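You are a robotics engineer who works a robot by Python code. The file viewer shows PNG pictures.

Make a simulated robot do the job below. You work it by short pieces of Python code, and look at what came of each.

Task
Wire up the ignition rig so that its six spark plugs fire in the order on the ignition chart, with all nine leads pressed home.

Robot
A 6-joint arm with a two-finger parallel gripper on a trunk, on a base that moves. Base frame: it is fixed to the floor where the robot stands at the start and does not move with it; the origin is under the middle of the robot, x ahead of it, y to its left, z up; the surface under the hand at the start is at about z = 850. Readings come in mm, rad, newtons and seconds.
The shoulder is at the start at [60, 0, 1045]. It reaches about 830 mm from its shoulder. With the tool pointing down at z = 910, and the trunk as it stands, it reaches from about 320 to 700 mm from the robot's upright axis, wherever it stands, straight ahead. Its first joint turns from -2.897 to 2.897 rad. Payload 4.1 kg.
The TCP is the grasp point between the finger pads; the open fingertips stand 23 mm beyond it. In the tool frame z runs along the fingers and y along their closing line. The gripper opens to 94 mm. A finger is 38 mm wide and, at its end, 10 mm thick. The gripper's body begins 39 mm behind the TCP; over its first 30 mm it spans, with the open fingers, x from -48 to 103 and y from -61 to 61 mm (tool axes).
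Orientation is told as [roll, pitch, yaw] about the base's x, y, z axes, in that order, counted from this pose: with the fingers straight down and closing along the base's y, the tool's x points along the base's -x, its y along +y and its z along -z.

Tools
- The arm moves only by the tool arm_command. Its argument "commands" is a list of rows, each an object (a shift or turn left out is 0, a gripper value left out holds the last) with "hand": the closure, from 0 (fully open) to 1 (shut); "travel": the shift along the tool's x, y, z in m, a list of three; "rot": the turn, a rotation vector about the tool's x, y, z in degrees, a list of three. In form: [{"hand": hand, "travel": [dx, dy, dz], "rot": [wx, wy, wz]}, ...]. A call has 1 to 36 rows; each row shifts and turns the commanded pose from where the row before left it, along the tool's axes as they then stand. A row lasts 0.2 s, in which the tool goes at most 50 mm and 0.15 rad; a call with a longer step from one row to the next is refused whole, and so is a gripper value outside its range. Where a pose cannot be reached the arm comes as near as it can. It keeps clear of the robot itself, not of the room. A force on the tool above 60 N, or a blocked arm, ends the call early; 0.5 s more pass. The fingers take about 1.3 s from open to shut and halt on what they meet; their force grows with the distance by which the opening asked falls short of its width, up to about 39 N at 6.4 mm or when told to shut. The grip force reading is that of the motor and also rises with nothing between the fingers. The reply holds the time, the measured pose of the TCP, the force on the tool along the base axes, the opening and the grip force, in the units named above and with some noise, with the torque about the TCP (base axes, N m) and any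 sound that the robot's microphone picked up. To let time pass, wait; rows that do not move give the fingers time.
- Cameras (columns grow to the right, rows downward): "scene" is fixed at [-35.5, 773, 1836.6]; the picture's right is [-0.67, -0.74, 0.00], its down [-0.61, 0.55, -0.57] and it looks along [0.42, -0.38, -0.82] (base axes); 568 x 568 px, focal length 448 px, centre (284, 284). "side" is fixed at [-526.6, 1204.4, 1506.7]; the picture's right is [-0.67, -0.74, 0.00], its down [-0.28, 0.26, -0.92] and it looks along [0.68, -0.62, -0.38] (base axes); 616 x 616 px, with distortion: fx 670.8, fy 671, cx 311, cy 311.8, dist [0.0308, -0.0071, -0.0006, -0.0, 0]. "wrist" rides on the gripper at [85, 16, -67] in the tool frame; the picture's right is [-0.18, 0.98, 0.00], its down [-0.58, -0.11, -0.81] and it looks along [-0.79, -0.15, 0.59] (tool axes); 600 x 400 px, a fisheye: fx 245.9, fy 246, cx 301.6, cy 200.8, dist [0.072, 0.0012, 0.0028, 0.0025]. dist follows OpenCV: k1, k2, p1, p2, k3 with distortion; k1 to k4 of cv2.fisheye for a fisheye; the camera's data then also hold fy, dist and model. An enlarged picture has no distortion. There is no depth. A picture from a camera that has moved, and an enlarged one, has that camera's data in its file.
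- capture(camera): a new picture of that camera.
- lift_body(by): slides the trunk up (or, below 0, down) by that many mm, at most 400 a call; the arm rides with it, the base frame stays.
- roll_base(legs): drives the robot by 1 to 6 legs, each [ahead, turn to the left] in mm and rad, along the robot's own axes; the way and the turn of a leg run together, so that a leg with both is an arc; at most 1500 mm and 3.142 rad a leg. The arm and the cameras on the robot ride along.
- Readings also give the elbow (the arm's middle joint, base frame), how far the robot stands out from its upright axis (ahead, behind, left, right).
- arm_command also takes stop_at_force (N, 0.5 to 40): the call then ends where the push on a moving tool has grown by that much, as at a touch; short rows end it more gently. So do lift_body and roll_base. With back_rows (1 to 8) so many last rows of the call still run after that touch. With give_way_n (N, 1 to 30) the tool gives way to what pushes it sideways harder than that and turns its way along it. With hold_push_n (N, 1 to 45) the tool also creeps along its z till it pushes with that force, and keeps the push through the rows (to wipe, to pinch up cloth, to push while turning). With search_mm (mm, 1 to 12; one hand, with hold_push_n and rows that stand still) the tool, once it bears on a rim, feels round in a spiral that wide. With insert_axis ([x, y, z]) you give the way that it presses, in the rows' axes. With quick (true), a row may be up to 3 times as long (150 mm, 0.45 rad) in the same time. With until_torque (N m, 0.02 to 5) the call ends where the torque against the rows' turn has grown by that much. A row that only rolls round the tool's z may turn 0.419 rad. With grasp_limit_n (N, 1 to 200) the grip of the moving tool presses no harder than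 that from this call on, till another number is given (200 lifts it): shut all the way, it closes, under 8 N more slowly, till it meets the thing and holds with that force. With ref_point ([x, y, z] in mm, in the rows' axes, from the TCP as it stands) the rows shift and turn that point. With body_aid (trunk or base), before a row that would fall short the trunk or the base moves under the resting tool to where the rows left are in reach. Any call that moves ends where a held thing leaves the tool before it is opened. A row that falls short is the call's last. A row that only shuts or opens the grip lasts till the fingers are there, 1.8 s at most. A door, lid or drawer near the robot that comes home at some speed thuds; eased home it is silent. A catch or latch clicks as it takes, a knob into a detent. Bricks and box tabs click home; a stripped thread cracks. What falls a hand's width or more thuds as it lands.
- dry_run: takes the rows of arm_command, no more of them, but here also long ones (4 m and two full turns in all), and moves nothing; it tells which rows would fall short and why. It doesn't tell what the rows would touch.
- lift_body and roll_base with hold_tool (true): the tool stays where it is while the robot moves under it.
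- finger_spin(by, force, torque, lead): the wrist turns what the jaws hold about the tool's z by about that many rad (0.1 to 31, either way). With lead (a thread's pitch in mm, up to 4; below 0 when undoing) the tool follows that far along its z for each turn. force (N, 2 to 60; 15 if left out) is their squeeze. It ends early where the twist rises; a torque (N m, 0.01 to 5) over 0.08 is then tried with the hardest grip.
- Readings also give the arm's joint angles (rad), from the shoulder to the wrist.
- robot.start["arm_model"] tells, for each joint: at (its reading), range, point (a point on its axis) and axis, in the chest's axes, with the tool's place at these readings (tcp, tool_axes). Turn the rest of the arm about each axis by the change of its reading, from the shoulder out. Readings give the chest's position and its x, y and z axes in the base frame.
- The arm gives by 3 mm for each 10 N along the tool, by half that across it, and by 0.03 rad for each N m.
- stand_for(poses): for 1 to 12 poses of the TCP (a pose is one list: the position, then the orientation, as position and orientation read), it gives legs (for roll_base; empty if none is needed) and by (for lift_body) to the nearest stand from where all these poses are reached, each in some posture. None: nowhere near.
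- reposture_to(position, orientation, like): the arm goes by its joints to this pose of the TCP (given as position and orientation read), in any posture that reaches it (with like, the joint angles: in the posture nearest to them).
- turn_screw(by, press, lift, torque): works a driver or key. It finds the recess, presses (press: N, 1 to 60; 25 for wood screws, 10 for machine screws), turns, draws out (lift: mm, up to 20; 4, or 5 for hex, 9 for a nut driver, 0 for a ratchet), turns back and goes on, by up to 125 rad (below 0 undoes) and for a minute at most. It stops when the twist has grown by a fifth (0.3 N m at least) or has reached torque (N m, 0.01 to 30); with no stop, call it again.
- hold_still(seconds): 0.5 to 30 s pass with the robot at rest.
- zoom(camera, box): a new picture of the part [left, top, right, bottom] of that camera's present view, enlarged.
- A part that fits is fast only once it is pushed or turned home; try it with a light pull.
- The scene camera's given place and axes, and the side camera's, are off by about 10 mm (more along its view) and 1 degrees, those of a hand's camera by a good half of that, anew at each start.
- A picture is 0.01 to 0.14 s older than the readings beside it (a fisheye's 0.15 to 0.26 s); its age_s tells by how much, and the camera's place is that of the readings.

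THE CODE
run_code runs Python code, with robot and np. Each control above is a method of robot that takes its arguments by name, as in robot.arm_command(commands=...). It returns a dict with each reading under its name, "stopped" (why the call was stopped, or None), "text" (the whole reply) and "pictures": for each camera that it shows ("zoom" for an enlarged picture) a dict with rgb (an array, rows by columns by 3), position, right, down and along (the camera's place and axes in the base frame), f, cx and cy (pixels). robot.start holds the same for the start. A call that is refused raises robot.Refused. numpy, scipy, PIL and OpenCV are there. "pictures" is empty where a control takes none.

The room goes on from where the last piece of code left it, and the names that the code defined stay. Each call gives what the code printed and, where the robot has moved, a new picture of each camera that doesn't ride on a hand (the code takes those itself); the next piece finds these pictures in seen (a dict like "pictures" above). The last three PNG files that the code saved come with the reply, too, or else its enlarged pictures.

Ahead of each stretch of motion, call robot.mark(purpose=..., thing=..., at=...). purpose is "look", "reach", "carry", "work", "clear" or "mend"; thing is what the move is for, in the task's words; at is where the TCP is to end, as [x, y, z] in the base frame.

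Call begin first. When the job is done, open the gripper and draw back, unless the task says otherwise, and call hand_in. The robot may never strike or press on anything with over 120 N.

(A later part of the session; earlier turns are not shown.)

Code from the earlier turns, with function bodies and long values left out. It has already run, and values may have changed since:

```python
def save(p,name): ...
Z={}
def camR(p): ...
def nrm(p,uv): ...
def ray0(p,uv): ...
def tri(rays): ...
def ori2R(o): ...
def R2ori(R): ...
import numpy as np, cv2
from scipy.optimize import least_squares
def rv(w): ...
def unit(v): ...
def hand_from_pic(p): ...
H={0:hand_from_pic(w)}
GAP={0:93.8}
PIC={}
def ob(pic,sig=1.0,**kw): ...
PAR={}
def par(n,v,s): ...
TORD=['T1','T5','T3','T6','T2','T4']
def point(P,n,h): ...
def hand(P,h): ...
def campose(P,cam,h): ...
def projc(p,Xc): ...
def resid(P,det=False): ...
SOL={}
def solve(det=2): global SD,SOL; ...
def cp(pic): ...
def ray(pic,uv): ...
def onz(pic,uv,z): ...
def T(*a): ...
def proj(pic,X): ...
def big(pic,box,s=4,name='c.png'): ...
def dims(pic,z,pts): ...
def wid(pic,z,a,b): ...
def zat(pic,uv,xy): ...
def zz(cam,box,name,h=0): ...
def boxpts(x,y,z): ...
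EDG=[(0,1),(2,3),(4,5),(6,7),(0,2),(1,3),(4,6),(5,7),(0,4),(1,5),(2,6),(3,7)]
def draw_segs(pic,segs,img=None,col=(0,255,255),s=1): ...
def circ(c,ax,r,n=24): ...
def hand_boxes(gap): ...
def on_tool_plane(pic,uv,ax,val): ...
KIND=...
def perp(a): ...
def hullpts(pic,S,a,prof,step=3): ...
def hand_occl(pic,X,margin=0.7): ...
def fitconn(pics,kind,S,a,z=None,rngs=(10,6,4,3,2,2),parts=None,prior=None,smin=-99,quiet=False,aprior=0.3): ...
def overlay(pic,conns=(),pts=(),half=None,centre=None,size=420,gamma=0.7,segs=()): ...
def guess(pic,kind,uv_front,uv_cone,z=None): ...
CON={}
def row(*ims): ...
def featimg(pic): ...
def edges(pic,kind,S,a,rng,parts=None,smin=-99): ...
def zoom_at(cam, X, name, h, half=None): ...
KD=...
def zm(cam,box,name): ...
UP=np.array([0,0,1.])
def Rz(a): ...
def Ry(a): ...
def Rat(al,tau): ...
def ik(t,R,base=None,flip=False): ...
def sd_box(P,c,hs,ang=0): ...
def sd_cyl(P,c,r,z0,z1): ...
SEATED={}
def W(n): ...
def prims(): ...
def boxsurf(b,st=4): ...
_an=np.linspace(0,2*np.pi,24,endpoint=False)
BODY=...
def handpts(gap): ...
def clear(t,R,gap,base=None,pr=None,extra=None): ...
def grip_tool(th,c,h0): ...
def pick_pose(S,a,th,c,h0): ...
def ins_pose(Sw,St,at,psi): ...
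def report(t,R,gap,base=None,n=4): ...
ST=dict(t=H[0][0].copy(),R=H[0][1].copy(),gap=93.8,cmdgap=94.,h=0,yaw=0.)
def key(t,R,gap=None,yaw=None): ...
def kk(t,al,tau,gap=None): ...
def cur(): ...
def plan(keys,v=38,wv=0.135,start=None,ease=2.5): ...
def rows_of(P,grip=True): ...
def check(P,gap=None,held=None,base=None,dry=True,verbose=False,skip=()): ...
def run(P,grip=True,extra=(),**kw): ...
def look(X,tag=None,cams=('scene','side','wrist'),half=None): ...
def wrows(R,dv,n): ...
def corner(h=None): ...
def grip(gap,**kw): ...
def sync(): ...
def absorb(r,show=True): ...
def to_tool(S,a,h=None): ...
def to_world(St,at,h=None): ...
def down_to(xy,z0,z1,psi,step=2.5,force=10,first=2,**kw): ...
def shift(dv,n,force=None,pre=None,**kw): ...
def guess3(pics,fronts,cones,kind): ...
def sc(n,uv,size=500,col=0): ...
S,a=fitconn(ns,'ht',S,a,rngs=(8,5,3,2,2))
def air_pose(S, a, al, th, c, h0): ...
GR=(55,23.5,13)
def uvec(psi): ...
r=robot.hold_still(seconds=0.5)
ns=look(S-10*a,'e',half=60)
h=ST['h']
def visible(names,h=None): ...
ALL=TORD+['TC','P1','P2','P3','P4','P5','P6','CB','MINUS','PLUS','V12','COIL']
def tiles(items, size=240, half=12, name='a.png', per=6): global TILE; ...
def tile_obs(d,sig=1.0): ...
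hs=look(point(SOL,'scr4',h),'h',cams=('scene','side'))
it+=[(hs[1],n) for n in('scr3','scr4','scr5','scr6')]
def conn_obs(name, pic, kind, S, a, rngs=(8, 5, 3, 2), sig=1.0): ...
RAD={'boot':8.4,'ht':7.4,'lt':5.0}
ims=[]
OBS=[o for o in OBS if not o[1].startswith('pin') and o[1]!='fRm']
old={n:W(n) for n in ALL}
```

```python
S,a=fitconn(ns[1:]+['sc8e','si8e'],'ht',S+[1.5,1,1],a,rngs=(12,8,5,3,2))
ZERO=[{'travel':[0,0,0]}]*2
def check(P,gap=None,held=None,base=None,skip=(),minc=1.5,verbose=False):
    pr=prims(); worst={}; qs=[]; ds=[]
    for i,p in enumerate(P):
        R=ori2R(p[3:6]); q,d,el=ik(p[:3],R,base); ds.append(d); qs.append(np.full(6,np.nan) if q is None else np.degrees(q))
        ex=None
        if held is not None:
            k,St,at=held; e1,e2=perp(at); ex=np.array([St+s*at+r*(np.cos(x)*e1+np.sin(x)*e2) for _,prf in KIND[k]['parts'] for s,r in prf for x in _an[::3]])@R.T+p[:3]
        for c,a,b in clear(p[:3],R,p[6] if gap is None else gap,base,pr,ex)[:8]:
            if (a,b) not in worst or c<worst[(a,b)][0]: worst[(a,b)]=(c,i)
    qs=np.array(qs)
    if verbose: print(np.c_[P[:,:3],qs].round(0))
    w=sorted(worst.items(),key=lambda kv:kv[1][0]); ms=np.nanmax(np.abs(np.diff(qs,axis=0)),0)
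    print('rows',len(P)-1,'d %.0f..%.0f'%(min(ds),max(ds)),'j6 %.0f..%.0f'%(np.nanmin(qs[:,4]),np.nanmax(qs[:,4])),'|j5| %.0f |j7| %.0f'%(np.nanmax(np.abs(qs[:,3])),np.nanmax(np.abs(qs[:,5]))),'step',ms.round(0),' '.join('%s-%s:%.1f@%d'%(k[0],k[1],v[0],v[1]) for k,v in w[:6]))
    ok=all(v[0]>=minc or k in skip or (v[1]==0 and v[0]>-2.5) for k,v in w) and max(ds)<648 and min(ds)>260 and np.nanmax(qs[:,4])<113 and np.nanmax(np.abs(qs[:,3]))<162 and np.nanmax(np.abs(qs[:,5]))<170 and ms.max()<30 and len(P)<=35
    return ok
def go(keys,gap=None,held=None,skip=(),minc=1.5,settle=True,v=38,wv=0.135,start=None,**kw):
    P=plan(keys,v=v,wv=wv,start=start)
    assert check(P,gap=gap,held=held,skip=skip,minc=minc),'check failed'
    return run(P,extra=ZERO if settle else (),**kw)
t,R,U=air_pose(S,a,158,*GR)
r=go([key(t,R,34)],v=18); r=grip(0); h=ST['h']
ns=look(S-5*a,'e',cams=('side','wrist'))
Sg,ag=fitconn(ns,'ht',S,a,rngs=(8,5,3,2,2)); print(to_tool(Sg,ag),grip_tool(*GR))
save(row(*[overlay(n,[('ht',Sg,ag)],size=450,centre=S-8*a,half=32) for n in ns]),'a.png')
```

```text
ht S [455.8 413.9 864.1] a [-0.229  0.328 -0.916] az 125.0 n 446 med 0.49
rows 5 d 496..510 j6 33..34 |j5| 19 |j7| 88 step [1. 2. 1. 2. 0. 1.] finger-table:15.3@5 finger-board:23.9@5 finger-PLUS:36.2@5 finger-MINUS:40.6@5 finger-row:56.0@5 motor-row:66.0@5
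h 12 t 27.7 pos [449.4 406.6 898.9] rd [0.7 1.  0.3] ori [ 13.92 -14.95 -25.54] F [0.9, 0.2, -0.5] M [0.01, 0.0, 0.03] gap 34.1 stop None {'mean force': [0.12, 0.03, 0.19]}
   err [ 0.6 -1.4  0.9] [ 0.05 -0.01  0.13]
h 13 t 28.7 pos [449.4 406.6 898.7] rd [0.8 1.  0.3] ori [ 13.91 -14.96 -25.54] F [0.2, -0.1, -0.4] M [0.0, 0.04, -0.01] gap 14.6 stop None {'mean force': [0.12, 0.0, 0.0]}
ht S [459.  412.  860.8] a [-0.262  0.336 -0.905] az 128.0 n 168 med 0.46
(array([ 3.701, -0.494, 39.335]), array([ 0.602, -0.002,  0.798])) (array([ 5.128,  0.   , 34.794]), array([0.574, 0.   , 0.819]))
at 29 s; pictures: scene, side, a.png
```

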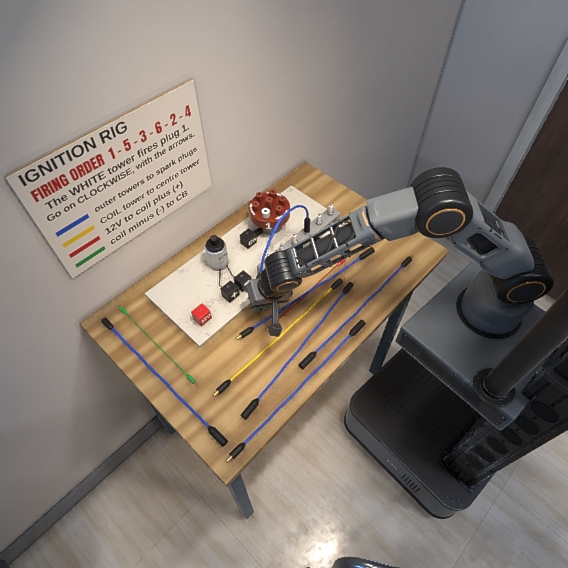

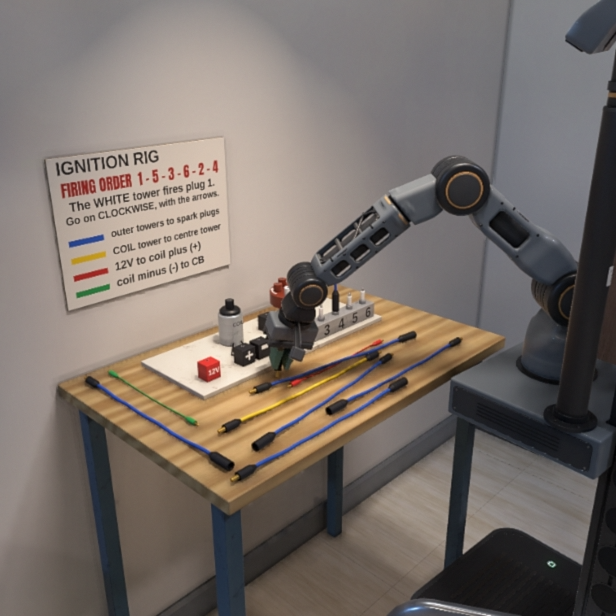

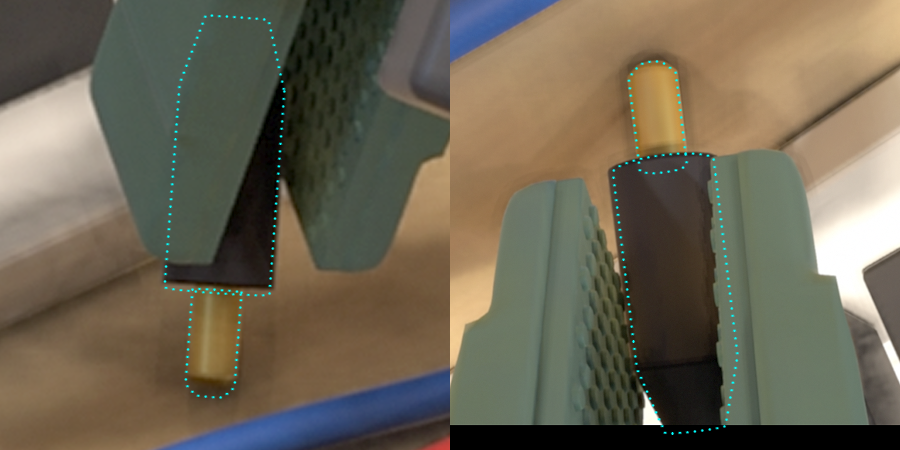

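```python
def mk(kind,d):
    if kind=='boot': r,L,lc,rc=d; return [('dark',[(0,r),(-L,r),(-L-lc,rc)])]
    r,L,lc,rc,rp,lp,ch=d; return [('dark' if kind=='ht' else 'col',[(0,r),(-L,r),(-L-lc,rc)]),('gold',[(0,rp),(lp-ch,rp),(lp-ch*.3,rp-ch*.3),(lp,rp-ch)])]
def polyd(Uv,U):
    A=Uv; B=np.roll(Uv,-1,0); tg=B-A; l=np.linalg.norm(tg,axis=1); N=np.c_[tg[:,1],-tg[:,0]]/l[:,None]
    return (((U[:,None]-A[None])*N[None]).sum(-1)).max(1)
def fitdims(kind,d0,sets):
    d=np.array(d0,float); poses=[(S.copy(),a.copy()) for _,S,a,_ in sets]
    for it in range(3):
        KIND[kind]['parts']=mk(kind,d); E=[]
        for (pics,_,_,_),(S,a) in zip(sets,poses):
            E.append([(p,k,np.array([e[2] for e in ee])) for p in pics for k in range(len(KIND[kind]['parts'])) for ee in [edges(p,kind,S,a,4 if it==0 else 3,parts=[k])] if len(ee)>3])
        def un(x):
            out=[]
            for i,(S,a) in enumerate(poses):
                y=x[len(d)+5*i:][:5]; e1,e2=perp(a); out.append((S+y[:3],unit(a+0.02*(y[3]*e1+y[4]*e2))))
            return d+x[:len(d)],out
        def f(x):
            dd,ps=un(x); pr=mk(kind,dd); r=[(dd-d0)*2]
            for ee,(S,a),st in zip(E,ps,sets):
                for p,k,U in ee: r.append(polyd(hullpts(p,S,a,pr[k][1],step=1000)[2],U)*(0.4 if p[0]=='w' else 1))
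                if st[3]=='flat': r.append(np.tile([(S[2]-850-dd[0])*3,a[2]*60],4))
            return np.concatenate(r)
        res=least_squares(f,np.zeros(len(d)+5*len(sets)),loss='cauchy',f_scale=0.6,diff_step=None,max_nfev=25); d,poses=un(res.x)
    KIND[kind]['parts']=mk(kind,d); print(kind,d.round(2),np.median(np.abs(res.fun)).round(2),[p[0].round(1) for p in poses]); return d,poses
def refit(n):
    CON[n]=fitconn(['scene'+n,'side'+n],KD[n][0],*CON[n],z=850+RAD[KD[n][0]],rngs=(8,5,3,2),quiet=True); return CON[n]
for n in KD: refit(n)
dht,ps=fitdims('ht',[7.4,29,10,4.3,3.3,14.5,1.3],[(['wi11e','si11e','sc8e','si8e'],S,a,None),(['w11Bp','sceneBp','sideBp'],*CON['Bp'],'flat'),(['sceneY1','sideY1'],*CON['Y1'],'flat'),(['sceneEp','sideEp'],*CON['Ep'],'flat')])
dlt,_=fitdims('lt',[5,18.5,10,2.5,2,11,0.9],[(['w11R1','sceneR1','sideR1'],*CON['R1'],'flat'),(['sceneG1','sideG1'],*CON['G1'],'flat'),(['sceneR2','sideR2','w0_c'],*CON['R2'],'flat')])
dbt,_=fitdims('boot',[8.4,42,10,4.3],[(['sceneCb','sideCb'],*CON['Cb'],'flat'),(['sceneFb','sideFb'],*CON['Fb'],'flat'),(['sceneBb','sideBb','w0_c'],*CON['Bb'],'flat')])
S,a=ps[0]
Sg,ag=fitconn(ns,'ht',S,a,rngs=(8,5,3,2,2)); print(to_tool(Sg,ag),to_tool(S,a))
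save(row(*[overlay(n,[('ht',Sg,ag)],size=450,centre=S-8*a,half=32) for n in ns]),'a.png')
```

```text
Traceback (most recent call last):
  File "code37", line 30, in <module>
    dht,ps=fitdims('ht',[7.4,29,10,4.3,3.3,14.5,1.3],[(['wi11e','si11e','sc8e','si8e'],S,a,None),(['w11Bp','sceneBp','sideBp'],*CON['Bp'],'flat'),(['sceneY1','sideY1'],*CON['Y1'],'flat'),(['sceneEp','sideEp'],*CON['Ep'],'flat')])
           ~~~~~~~^^^^^^^^^^^^^^^^^^^^^^^^^^^^^^^^^^^^^^^^^^^^^^^^^^^^^^^^^^^^^^^^^^^^^^^^^^^^^^^^^^^^^^^^^^^^^^^^^^^^^^^^^^^^^^^^^^^^^^^^^^^^^^^^^^^^^^^^^^^^^^^^^^^^^^^^^^^^^^^^^^^^^^^^^^^^^^^^^^^^^^^^^^^^^^^^^^^^^^^^^^^^^^^^^^^
  File "code37", line 13, in fitdims
    E.append([(p,k,np.array([e[2] for e in ee])) for p in pics for k in range(len(KIND[kind]['parts'])) for ee in [edges(p,kind,S,a,4 if it==0 else 3,parts=[k])] if len(ee)>3])
                                                                                                                   ~~~~~^^^^^^^^^^^^^^^^^^^^^^^^^^^^^^^^^^^^^^^^
  File "code19", line 8, in edges
    img=featimg(pic)
  File "code19", line 3, in featimg
    if 'ft' not in Z[pic]:
                   ~^^^^^
KeyError: 'wi11e'
at 29 s; pictures: none, as the robot has not moved
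```

```python
dht,ps=fitdims('ht',[7.4,29,10,4.3,3.3,14.5,1.3],[(['wr11e','si11e','sc8e','si8e'],S,a,None),(['w11Bp','sceneBp','sideBp'],*CON['Bp'],'flat'),(['sceneY1','sideY1'],*CON['Y1'],'flat'),(['sceneEp','sideEp'],*CON['Ep'],'flat')])
dlt,_=fitdims('lt',[5,18.5,10,2.5,2,11,0.9],[(['w11R1','sceneR1','sideR1'],*CON['R1'],'flat'),(['sceneG1','sideG1'],*CON['G1'],'flat'),(['sceneR2','sideR2','w0_c'],*CON['R2'],'flat')])
dbt,_=fitdims('boot',[8.4,42,10,4.3],[(['sceneCb','sideCb'],*CON['Cb'],'flat'),(['sceneFb','sideFb'],*CON['Fb'],'flat'),(['sceneBb','sideBb','w0_c'],*CON['Bb'],'flat')])
S,a=ps[0]
Sg,ag=fitconn(ns,'ht',S,a,rngs=(8,5,3,2,2)); print(to_tool(Sg,ag),to_tool(S,a))
save(row(*[overlay(n,[('ht',Sg,ag)],size=450,centre=S-8*a,half=32) for n in ns]),'a.png')
```

```text
ht [ 7.59 27.5   9.95  3.8   3.46 14.51  2.01] 0.3 [array([455.6, 414. , 864.1]), array([429.2, 493.4, 857.8]), array([354. , 622.2, 857.7]), array([222.4, 688.5, 857.7])]
lt [ 4.94 17.66 10.    2.5   1.94 11.09  1.21] 0.2 [array([402.1, 423.4, 854.9]), array([409.7, 648.6, 855.1]), array([423.4, 132.7, 854.7])]
boot [ 8.37 41.18  9.94  3.79] 0.25 [array([269.6, 617.2, 858.3]), array([252.2, 681.8, 858.4]), array([392.6,  49.9, 858.3])]
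ht S [457.5 412.5 861.6] a [-0.298  0.375 -0.878] az 128.5 n 202 med 0.44
(array([ 4.996, -0.457, 38.099]), array([0.643, 0.027, 0.766])) (array([ 6.671,  0.841, 35.29 ]), array([0.615, 0.015, 0.788]))
at 29 s; pictures: a.png
```

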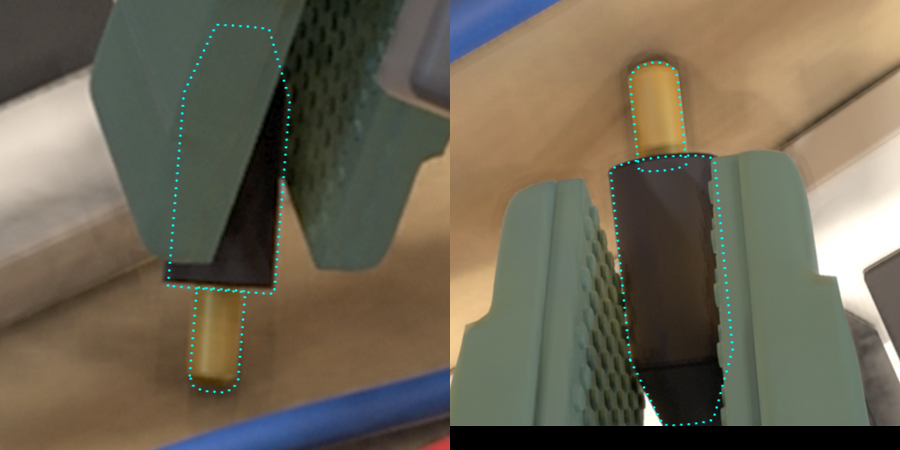

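```python
KIND['ht'].update(L=27.6,tip=14.5,r=7.5); KIND['lt'].update(L=17.7,tip=11.1); KIND['boot'].update(L=41.2,r=8.4)
def fitconn(pics,kind,S,a,z=None,rngs=(10,6,4,3,2,2),parts=None,prior=None,smin=-99,quiet=False,aprior=0.3,inhand=False):
    S=np.array(S,float); a=unit(a); S0=S.copy(); a0=a.copy()
    mm={p:((S-cp(p)[0])@cp(p)[1][:,2])/Z[p]['f'] for p in pics}
    for rng in rngs:
        E={p:edges(p,kind,S,a,rng*max(1,min(2,0.25/mm[p])),parts,smin) for p in pics}; E={p:[np.array(c) for c in zip(*e)] for p,e in E.items() if e}
        wt={p:min(1,mm[p]/0.3) for p in E}
        e1,e2=perp(a)
        def un(x): return S+x[:3],rv(x[3]*e1+x[4]*e2)
        def f(x):
            S2,Rr=un(x); r=[((proj(p,S2+D@Rr.T)-U)*N).sum(1)*W_*wt[p] for p,(D,N,U,W_) in E.items()]; a2=Rr@a
            r.append((S2-S0)/10); r.append(np.tile((a2-a0)/aprior/3,9))
            if z is not None: r.append(np.tile([(S2[2]-z)*3,a2[2]*60],6))
            if inhand:
                s_,a_=to_tool(S2,a2,PIC[pics[0]][1]); r.append(np.tile([s_[1]*0.7,a_[1]*25],8))
            if prior is not None: r.append(prior(S2,a2))
            return np.concatenate(r)
        res=least_squares(f,np.zeros(5),loss='cauchy',f_scale=max(0.7,rng/3),x_scale=[1,1,1,.03,.03]); S,Rr=un(res.x); a=Rr@a
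    n=sum(len(e[0]) for e in E.values())
    if not quiet: print(kind,'S',S.round(1),'a',a.round(3),'az %.1f'%(np.degrees(np.arctan2(a[1],a[0]))%360),'n',[len(e[0]) for e in E.values()],'med',np.median(np.abs(res.fun[:n])).round(2),('tool',)+tuple(v.round(3) for v in to_tool(S,a,PIC[pics[0]][1])) if inhand else '')
    return S,a
Sg,ag=fitconn(ns,'ht',S,a,rngs=(6,4,3,2,2),inhand=True,aprior=0.03)
St,at=to_tool((Sg+S)/2,unit(ag+a)); St[1]=0; at[1]=0; at=unit(at); HELD=('ht',St,at); print(HELD)
t,R=ins_pose(W('T4')+(14.5+7)*UP,St,at,124.4); t0=ST['t']
robot.mark(purpose='carry',thing='pin end of the plug 4 lead to its distributor tower',at=[float(x) for x in t])
k0=cur(); k1=k0.copy(); k1[:3]+=[4,-14,60]; k1[3]*=0.6
r=go([k1,kk([505,325,1025],142,-30),kk(t+[-30,42,22],126,-36),key(t,R)],gap=14.6,held=HELD)
ns=look(W('T4')+12*UP,cams=('scene','side','wrist'))
save(row(*[overlay(n,[('ht',*to_world(St,at))],[W('T4')],centre=W('T4')+10*UP,half=32,size=450) for n in ns]),'a.png')
```

```text
ht S [458.2 412.2 860.9] a [-0.295  0.377 -0.878] az 128.1 n [40, 150] med 0.27 ('tool', array([ 4.405, -0.586, 38.924]), array([0.641, 0.029, 0.767]))
('ht', array([ 5.538,  0.   , 37.107]), array([0.628, 0.   , 0.778]))
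rows 11 d 510..583 j6 33..75 |j5| 41 |j7| 103 step [3. 3. 5. 6. 8. 5.] held-table:-1.2@0 held-T4:7.0@11 finger-table:18.2@0 held-board:21.1@0 finger-board:23.6@0 held-TC:24.3@11
h 14 t 31.4 pos [ 602.   213.8 1011.5] rd [0.6 1.3 1. ] ori [  0.12 -39.13 -55.96] F [1.3, 0.0, -0.3] M [-0.01, -0.03, -0.03] gap 14.6 stop None {'mean force': [0.16, 0.02, -0.69]}
   err [-1.8 -1.5 -0.3] [-0.13 -0.2  -0.28]
at 31 s; pictures: scene, side, a.png
```

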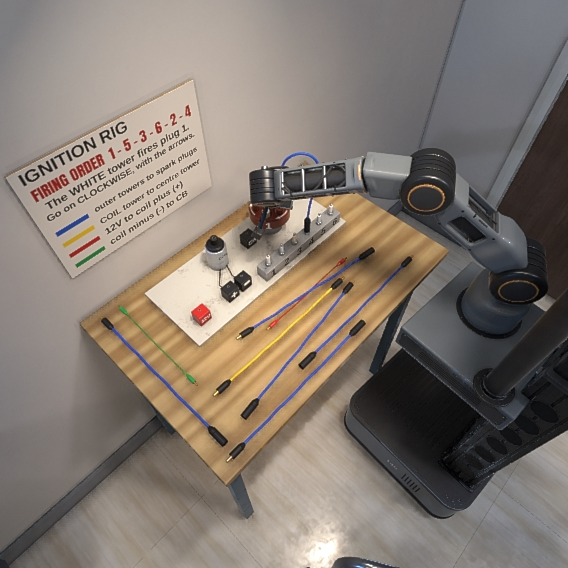

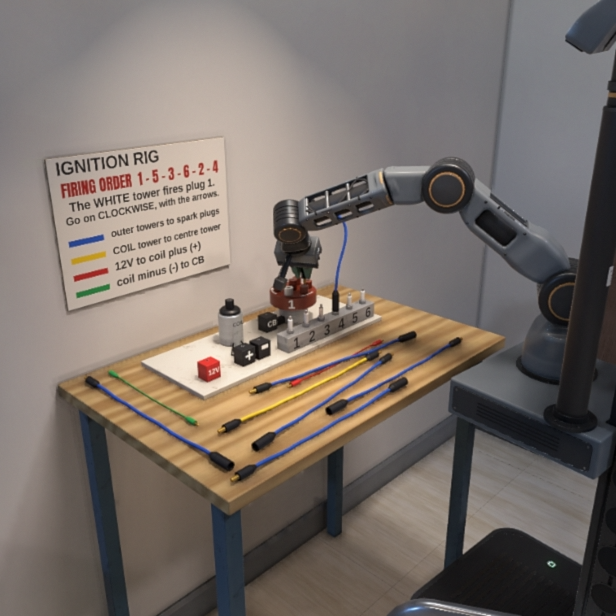

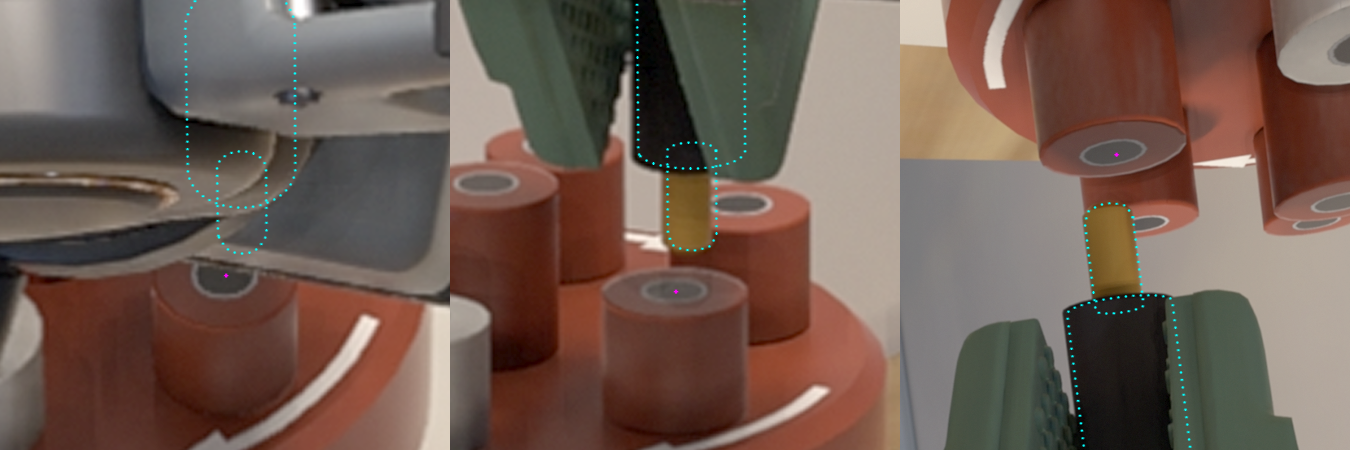

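```python
Sg,ag=fitconn(ns[1:],'ht',*to_world(St,at),rngs=(6,4,3,2,2),inhand=True,aprior=0.05); print('tip',(Sg+14.5*ag).round(1),'hole',W('T4').round(1))
save(row(*[overlay(n,[('ht',Sg,ag)],[W('T4')],centre=W('T4')+15*UP,half=25,size=450) for n in ns[1:]]),'a.png')
```

```text
ht S [611.2 200.5 979.8] a [ 0.04  -0.034 -0.999] az 319.0 n [29, 133] med 0.19 ('tool', array([ 7.472,  0.059, 34.79 ]), array([0.591, 0.012, 0.807]))
tip [611.8 200.  965.4] hole [614.5 199.6 957.9]
at 31 s; pictures: a.png
```

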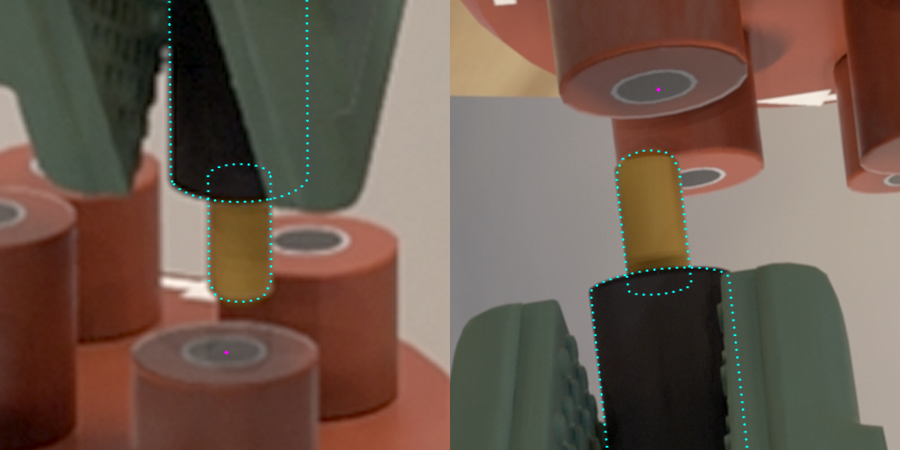

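```python
St=np.array([7.1,0,35.0]); at=unit([0.595,0,0.804]); HELD=('ht',St,at)
def seat(name,psi,off=(0,0),fmax=24,over=12,entry=0.45):
    k,St,at=HELD; hole=W(name); xy=hole[:2]+off
    zs=hole[2]-(29.2 if k=='boot' else 0); depth=29.2 if k=='boot' else KIND[k]['tip']
    robot.mark(purpose='work',thing='press lead end home in '+name,at=[float(x) for x in ins_pose(np.r_[xy,zs],St,at,psi)[0]])
    z1=zs+(8 if k=='boot' else depth*(1-entry))
    r=down_to(xy,zs+depth+2.5,z1,psi,step=3 if k=='boot' else 2,force=6)
    S=to_world(St,at)[0]
    if S[2]>z1+2.5: print('DID NOT ENTER'); return False
    d=S[2]-zs+over; F=np.array(r['wrist_force'])
    r=shift([0,0,-d],int(np.ceil(d/2.2)),force=fmax,pre=np.r_[np.clip(F[:2]*0.25,-1,1)*(np.abs(F[:2])>1.2),0])
    return 'heard' in r
ok=seat('T4',124.4,off=(-0.3,-0.2))
ns=look(W('T4')+8*UP,cams=('side','wrist'))
save(row(*[overlay(n,[('ht',*to_world(St,at))],centre=W('T4')+8*UP,half=25,size=400) for n in ns]),'a.png')
```

```text
h 15 t 33.1 pos [ 605.2  212.5 1001.8] rd [ 1.   0.6 -1.5] ori [ -0.18 -36.66 -55.47] F [-0.4, -0.9, 3.6] M [-0.12, -0.02, -0.02] gap 14.6 stop None {}
   err [-0.5  0.6  3.6] [-0.21  0.03  0.02]
   S [613.8 199.9 969.5]
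DID NOT ENTER
at 33 s; pictures: scene, side, a.png
```

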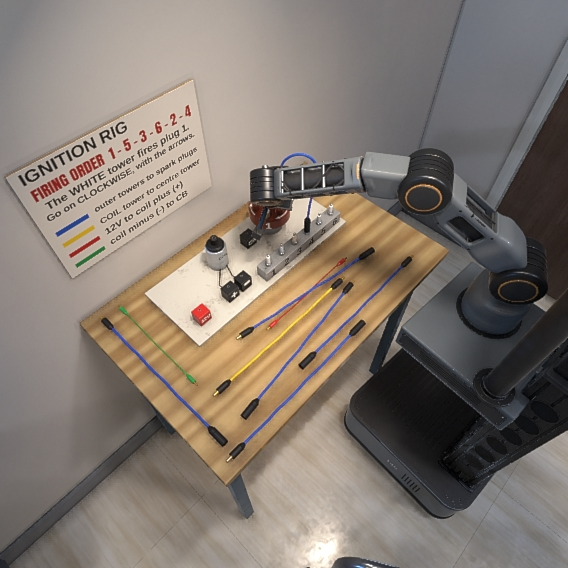

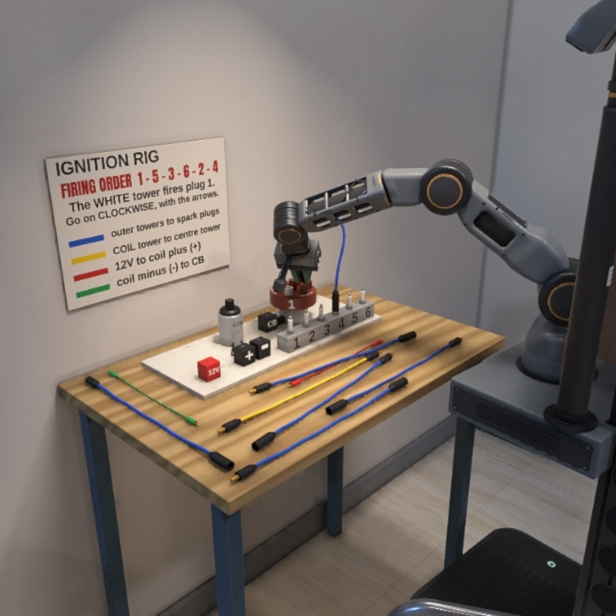

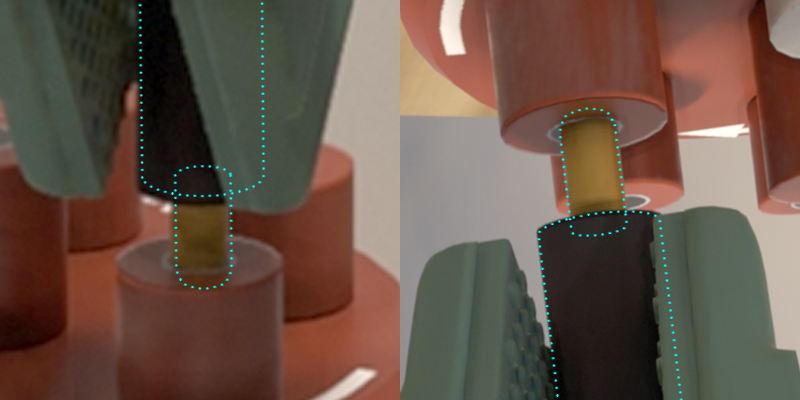

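```python
r=shift([0,0,-18],9,force=22,pre=[0,-0.3,0])
ns=look(W('T4')+8*UP,cams=('side','wrist'))
save(row(*[overlay(n,[('ht',*to_world(St,at))],centre=W('T4')+8*UP,half=25,size=400) for n in ns]),'a.png')
```

```text
h 16 t 35.3 pos [604.4 212.5 990.1] rd [2.1 1.1 1.1] ori [  0.32 -37.22 -55.82] F [-1.4, 0.2, 20.1] M [-0.42, -0.19, -0.01] gap 14.6 stop None {'heard': 'snap'}
   S [613.2 199.8 957.9]
at 35 s; pictures: scene, side, a.png
```

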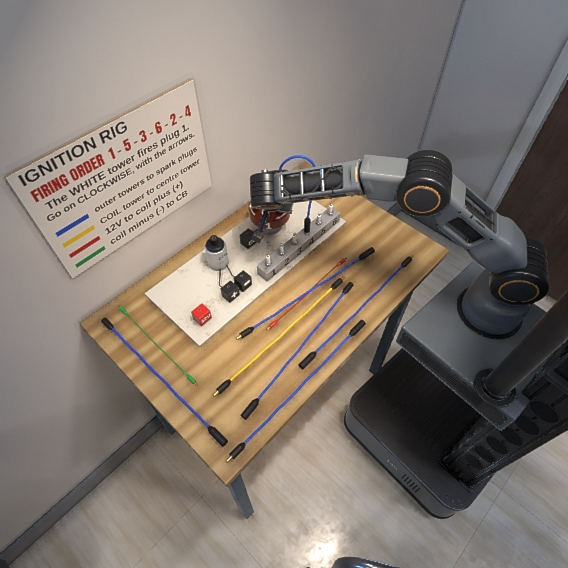

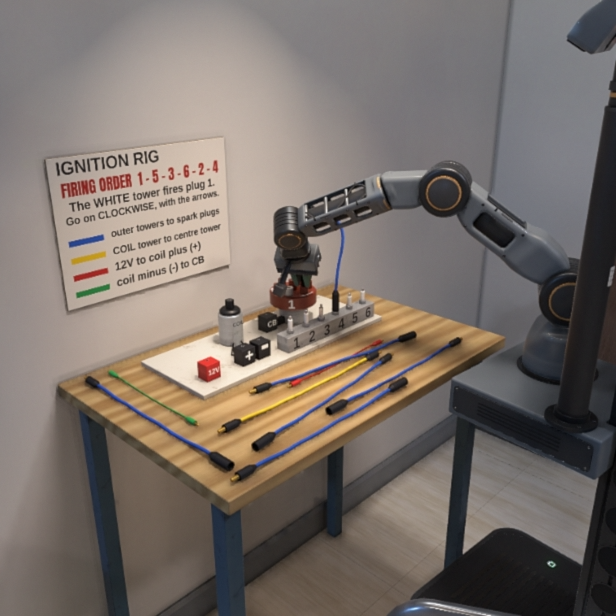

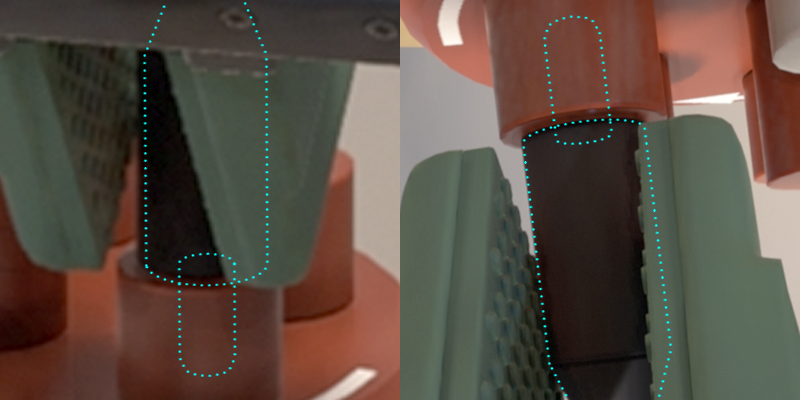

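```python
robot.mark(purpose='work',thing='light pull on the lead in the plug 4 tower',at=[float(x) for x in ST['t']+[0,0,1]])
r=shift([0,0,11.5],4); assert to_world(St,at)[0][2]<959.5
SEATED['T4']='ht'; HELD=None
def ang(): o=R2ori(ST['R']); return np.degrees(ST['yaw'])+180,np.degrees(o[1])
t0=ST['t'].copy(); al0,tau0=ang()
robot.mark(purpose='clear',thing='lead in the plug 4 tower',at=[360,230,1130])
grip(24)
r=go([kk(t0+40*uvec(al0)+22*UP,al0,tau0),kk([490,290,1090],150,-22),kk([360,230,1130],205,0)],skip=[('finger','c_T4')],settle=False)
zz('side',[240,180,400,340],'tmp'); zz('scene',[220,130,370,280],'tmp2'); save(row(overlay('tmp',size=500),overlay('tmp2',size=500)),'a.png')
```

```text
h 17 t 36.4 pos [606.  212.7 990.4] rd [1.  0.8 1.1] ori [ -0.44 -36.56 -55.39] F [-1.3, -1.5, -2.0] M [-0.11, 0.02, -0.05] gap 14.6 stop None {}
   S [614.4 200.1 958.1]
h 18 t 37.6 pos [605.5 212.9 991.4] rd [2.1 1.2 2.1] ori [  0.2  -36.51 -55.83] F [0.6, 0.0, 0.0] M [0.02, 0.01, 0.02] gap 24.2 stop None {'mean force': [-1.64, -1.11, -1.32]}
rows 16 d 459..580 j6 66..76 |j5| 39 |j7| 104 step [3. 5. 4. 4. 2. 8.] finger-T1:3.7@0 finger-c_T4:3.7@1 finger-T4:10.0@0 finger-TC:14.9@0 finger-cap:22.6@0 finger-T2:31.2@0
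h 19 t 41.3 pos [ 361.6  228.8 1131.2] rd [-1.1  1.5  0.5] ori [ 0.14  0.42 25.23] F [0.1, -0.1, -0.6] M [0.03, -0.02, -0.02] gap 24.2 stop None {}
   err [ 1.6 -1.2  1.2] [-0.05  0.44  0.23]
at 41 s; pictures: scene, side, a.png
```

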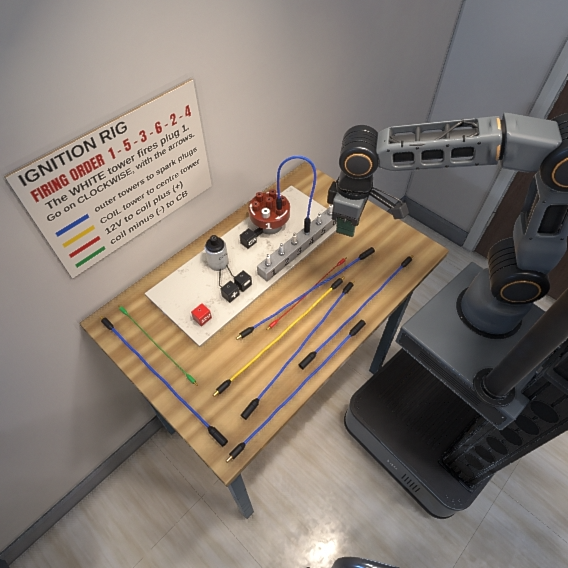

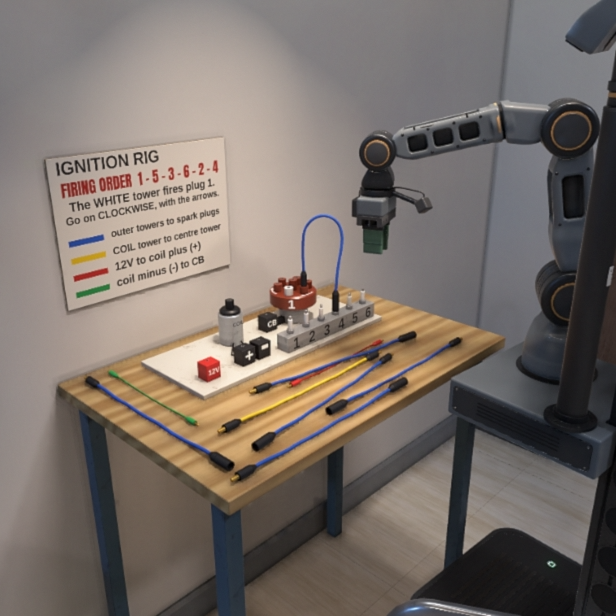

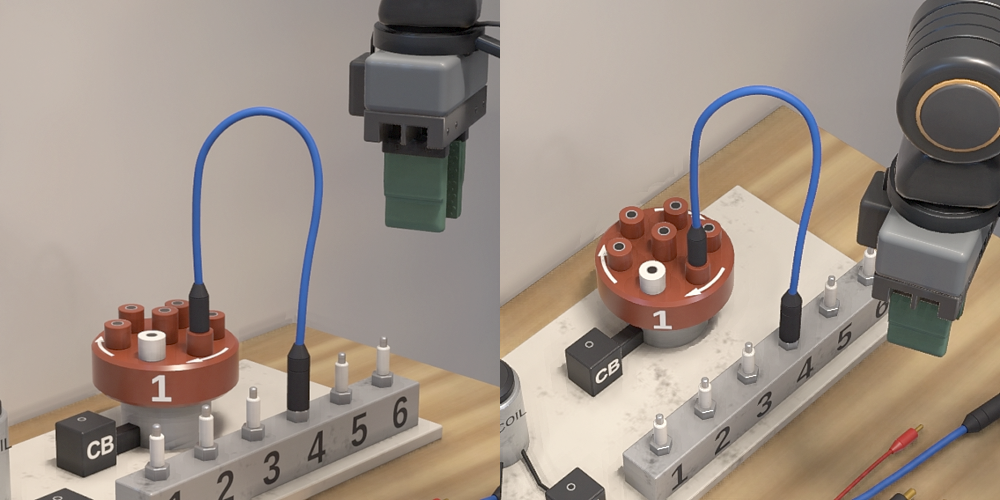

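```python
legs=[[-75,0],[0,1.396],[212,0],[60,-1.326]]
x=y=hd=0
for d,tn in legs:
    for i in range(100): x+=d/100*np.cos(hd+tn/200); y+=d/100*np.sin(hd+tn/200); hd+=tn/100
print(x,y,hd)
robot.mark(purpose='reach',thing='green lead',at=[350.,500.,1130.])
r=robot.roll_base(legs=legs); ST['yaw']+=hd; absorb(r); print(r['text'])
```

```text
3.263239311189454 246.03874614783746 0.06999999999999457
h 20 t 50.4 pos [ 357.1  493.8 1130.5] rd [0.6 0.5 1. ] ori [ 0.02  0.24 27.47] F [-0.3, -0.2, 0.3] M [-0.01, -0.04, -0.01] gap 24.2 stop None {}
t: 50.4
position: [357.7, 494.3, 1131.5]
orientation: [-0.001, 0.004, 0.48]
wrist_force: [-0.3, -0.2, 0.3]
moment: [-0.01, -0.04, -0.01]
finger_gap: 24.2
gripper_force: 0.0
joint angles: [-0.649, 0.026, 0.0, 1.792, 0.002, 1.325, 0.209]
elbow: [96.8, 281.0, 1352.0]
trunk travel left (down, up): [-475.0, 115.0]
robot x, y, heading: [5.7, 247.7, 0.045]
stands out: [415.0, 255.0, 298.0, 268.0]
chest position: [4.1, 250.9, 1045.1]
chest axes: [[0.9992, 0.0411, 0.0002], [-0.0411, 0.9992, -0.0001], [-0.0002, 0.0001, 1.0]]
at 50 s; pictures: scene, side
```

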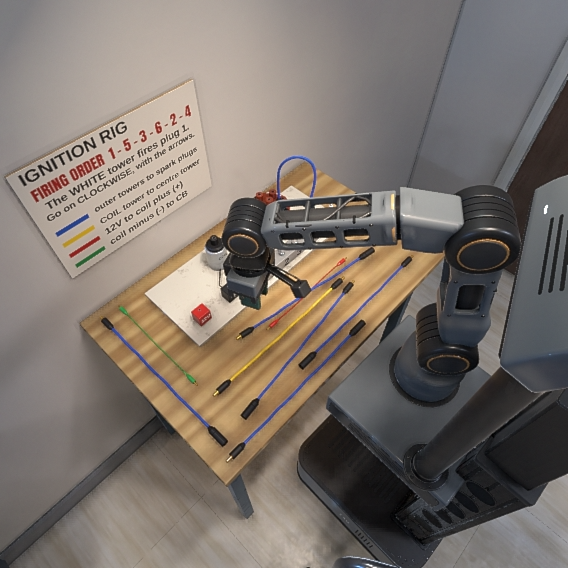

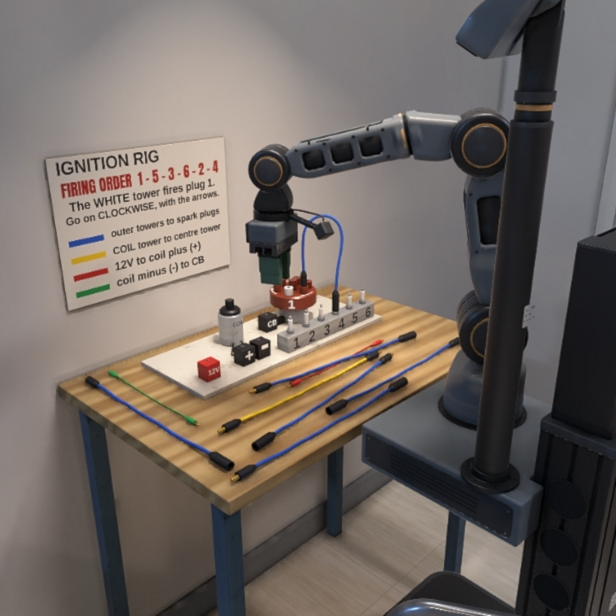

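```python
h=ST['h']; PIC['tmp']=('side',19); PIC['tmp2']=('scene',19)
def hand_segs(h,extra):
    t,R=hand(SOL,h); segs=[]
    for b in hand_boxes(GAP[h])+extra:
        P=boxpts(*b)@R.T+t; segs+=[(P[i],P[j]) for i,j in EDG]
    return segs
hs=look(ST['t']+[0,0,45],'h',cams=('scene','side'))
MB=[((-48,-26),(-14,14),(-88,-57))]
save(row(overlay('tmp',size=500,centre=H[19][0]+[0,0,45],half=70,segs=hand_segs(19,MB)),*[overlay(n,size=500,centre=ST['t']+[0,0,45],half=70,segs=hand_segs(h,MB)) for n in hs]),'b.png')
it=[]; vis=visible(ALL); print(vis)
for n in vis: zoom_at('wrist',W(n),'w%d%s'%(h,n),h,50); it.append(('w%d%s'%(h,n),n))
it+=[(p,n) for p in hs for n in('scr1','scr2')]+[('wr14','T4'),('si14','T4')]
tiles(it,half=8)
```

```text
['T1', 'T5', 'T3', 'T6', 'T2', 'T4', 'TC', 'P1', 'P2', 'P3', 'P4', 'P5', 'P6', 'CB', 'MINUS', 'PLUS', 'V12', 'COIL']
at 50 s; pictures: b.png, a.png
```

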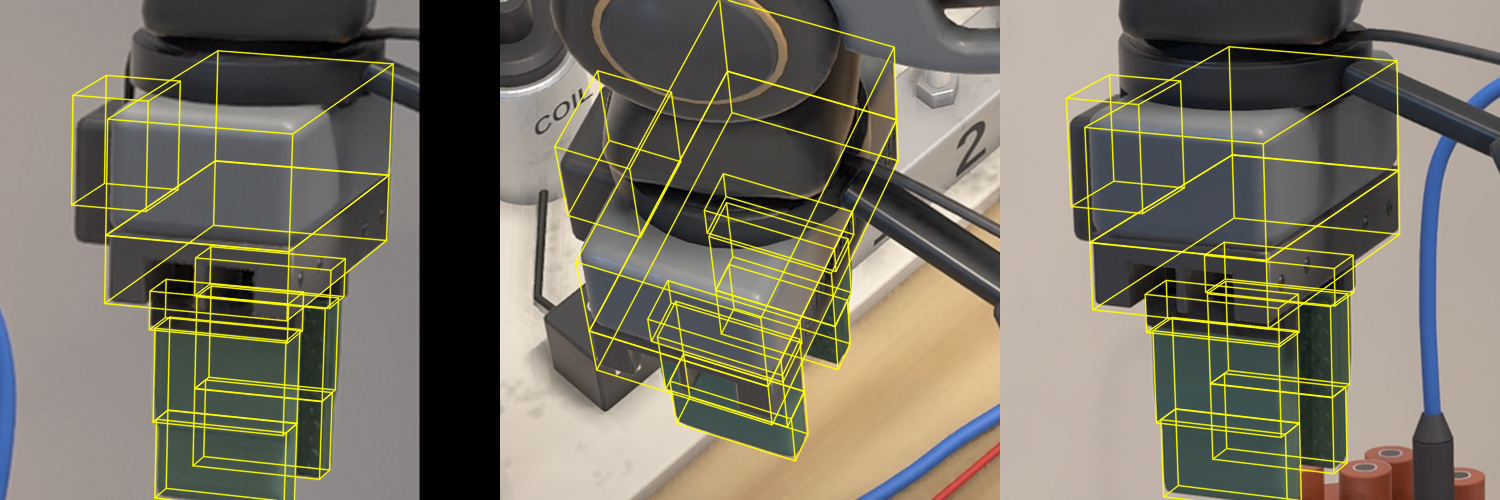

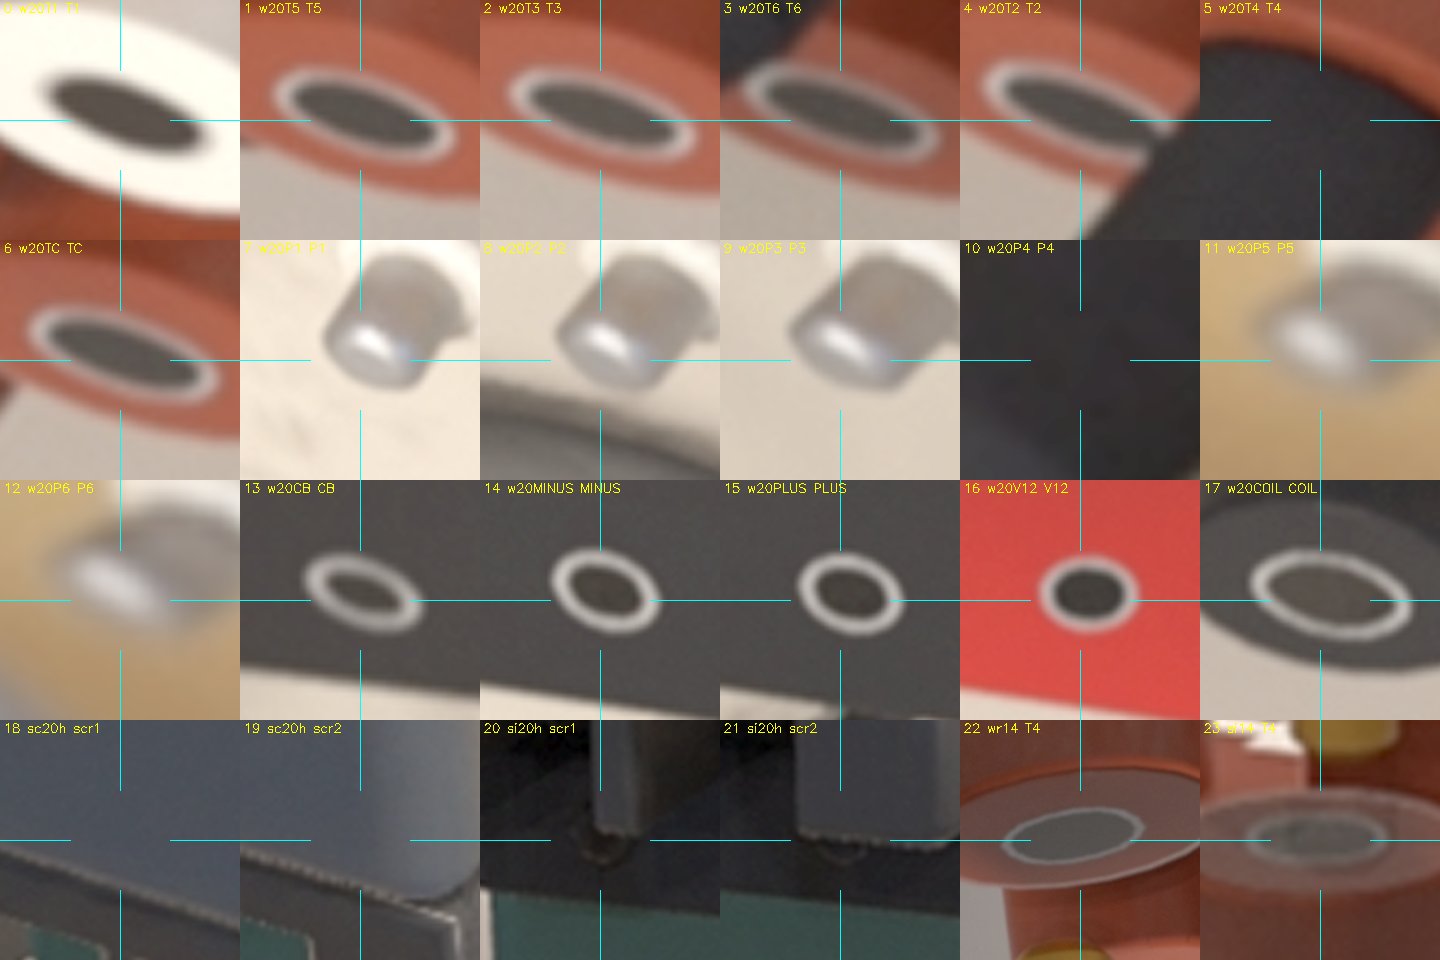

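```python
tile_obs({0:(126,114),1:(364.5,114),2:(603,114),3:(842,112),6:(123.5,355),13:(364,594),14:(606,591),15:(851.5,594),16:(1089,594.5),17:(1332,595)},0.6)
tile_obs({22:(1073.5,836),23:(1316,839)},1.0); tile_obs({20:(604,845),21:(843,845)},2)
old={n:W(n) for n in ALL}; solve(2.5); print(SOL['h20'],SOL['wrist']); print({n:(W(n)-old[n]).round(1).tolist() for n in ['T4','P1','P6','CB','MINUS','PLUS','V12','COIL']})
BODY['motor']=boxsurf(((-47.5,-26),(-14,14),(-84,-46)))
S,a=refit('G2'); a=unit([a[0],a[1],0]); S[2]=855; print(S,a)
GR=(63,14.3,4.6)
t,R,al=pick_pose(S,a,*GR); report(t,R,28,n=6); al+=360
for psi in(184,):
    t2,R2=ins_pose(W('MINUS'),*grip_tool(*GR),psi); report(t2,R2,10,n=6)
P=plan([kk([520,590,1060],290,20,28),kk(t+[-25,-5,85],350,55),kk(t+[0,0,25],al,GR[0])]); check(P,verbose=True)
```

```text
s_hand fLp [-6.4  0.5]
rms 0.5170936458764398
[ 0.129 -0.149 -0.076 -0.    -0.001 -0.   ] [-1.939 -6.056 -1.766  0.005  0.007  0.008]
{'T4': [-0.5, 0.3, -0.1], 'P1': [-0.4, 0.3, -0.0], 'P6': [-0.4, 0.2, -0.0], 'CB': [-0.5, 0.2, -0.1], 'MINUS': [-0.6, 0.3, -0.1], 'PLUS': [-0.6, 0.5, -0.1], 'V12': [-0.5, 0.3, -0.1], 'COIL': [-0.4, 0.5, -0.1]}
[700.365 669.67  855.   ] [0.997 0.071 0.   ]
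 t [674. 668. 878.] d 613 q [-39.  70.  53. -92.  33. -69.] [(0.4, 'finger', 'table'), (6.3, 'motor', 'table'), (21.5, 'rail', 'board'), (22.3, 'rail', 'table'), (33.0, 'neck', 'table'), (39.3, 'finger', 'board')]
 t [520. 394. 926.] d 401 q [-17.  23. 117. -27.  16.  41.] [(0.9, 'finger', 'MINUS'), (12.5, 'finger', 'PLUS'), (35.2, 'finger', 'board'), (35.4, 'finger', 'row'), (35.6, 'rail', 'P1'), (47.2, 'finger', 'table')]
[[ 357.  494. 1131.  -37.    2.  103.    0.   76.   12.]
 [ 361.  496. 1130.  -37.    2.  102.    0.   76.   10.]
 [ 370.  501. 1127.  -37.    5.  100.    0.   76.    5.]
 [ 384.  510. 1122.  -36.    8.   96.   -0.   77.   -3.]
 [ 398.  519. 1118.  -36.   12.   92.   -1.   79.  -10.]
 [ 413.  527. 1112.  -36.   16.   88.   -1.   80.  -17.]
 [ 427.  536. 1106.  -36.   20.   84.   -3.   82.  -24.]
 [ 441.  544. 1100.  -37.   24.   79.   -4.   84.  -31.]
 [ 456.  552. 1093.  -37.   28.   74.   -6.   86.  -38.]
 [ 470.  561. 1086.  -38.   32.   69.   -8.   87.  -44.]
 [ 484.  569. 1079.  -38.   36.   64.  -11.   89.  -51.]
 [ 499.  578. 1072.  -39.   40.   59.  -14.   89.  -57.]
 [ 513.  586. 1064.  -39.   44.   55.  -17.   90.  -64.]
 [ 528.  595. 1056.  -40.   48.   50.  -20.   90.  -70.]
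 [ 543.  604. 1048.  -41.   51.   45.  -24.   89.  -76.]
 [ 557.  613. 1040.  -42.   55.   41.  -28.   88.  -81.]
 [ 572.  623. 1031.  -42.   58.   38.  -32.   85.  -86.]
 [ 586.  632. 1022.  -43.   60.   37.  -36.   82.  -90.]
 [ 600.  640. 1012.  -43.   62.   37.  -40.   77.  -93.]
 [ 614.  648. 1001.  -43.   62.   39.  -45.   70.  -94.]
 [ 627.  655.  989.  -43.   62.   42.  -50.   63.  -94.]
 [ 640.  660.  975.  -43.   63.   46.  -56.   55.  -93.]
 [ 652.  664.  958.  -42.   63.   50.  -64.   47.  -89.]
 [ 664.  666.  931.  -41.   65.   53.  -75.   39.  -82.]
 [ 671.  667.  911.  -40.   67.   55.  -85.   34.  -75.]
 [ 674.  668.  903.  -39.   67.   55.  -89.   33.  -72.]]
rows 25 d 462..639 j6 33..90 |j5| 89 |j7| 94 step [ 1.  4.  5. 11.  8.  8.] finger-table:25.4@25 motor-table:31.3@25 rail-board:40.1@25 finger-wall:41.8@25 finger-board:45.0@25 rail-table:47.3@25
at 50 s; pictures: none, as the robot has not moved
```

```python
robot.mark(purpose='reach',thing='green lead far plug',at=[float(x) for x in t])
r=go([kk([490,585,1060],285,32,28),kk(t+[-30,-6,80],350,58),kk(t+[0,0,22],al,GR[0])])
ns=look(S-8*a,'e',cams=('side','wrist'),half=50)
S1,a1=fitconn([ns[1]],'lt',S,a,z=855,rngs=(10,6,4,3,2))
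S2,a2=fitconn([ns[1],'sceneG2','sideG2'],'lt',S1,a1,rngs=(4,3,2))
save(row(overlay(ns[0],size=450),overlay(ns[1],[('lt',S1,a1)],size=450)),'a.png')
```

```text
rows 24 d 462..623 j6 33..97 |j5| 89 |j7| 85 step [2. 4. 5. 9. 8. 7.] finger-table:22.4@24 motor-table:28.3@24 rail-board:37.4@24 finger-wall:41.8@24 finger-board:44.2@24 rail-table:44.3@24
h 21 t 55.7 pos [673.6 667.3 900. ] rd [ 1.2 -0.6 -0.6] ori [   0.12   62.99 -176.01] F [0.3, 0.4, -0.8] M [0.01, 0.01, 0.01] gap 27.7 stop None {'mean force': [-0.27, 0.38, -0.21]}
   err [-0.7 -0.5  0.3] [-0.06  0.   -0.18]
lt S [698.2 668.2 861. ] a [ 0.997  0.074 -0.004] az 4.2 n [258] med 0.24 
lt S [698.1 668.3 860.5] a [ 0.992  0.081 -0.091] az 4.7 n [254, 9, 4] med 0.2
at 56 s; pictures: scene, side, a.png
```

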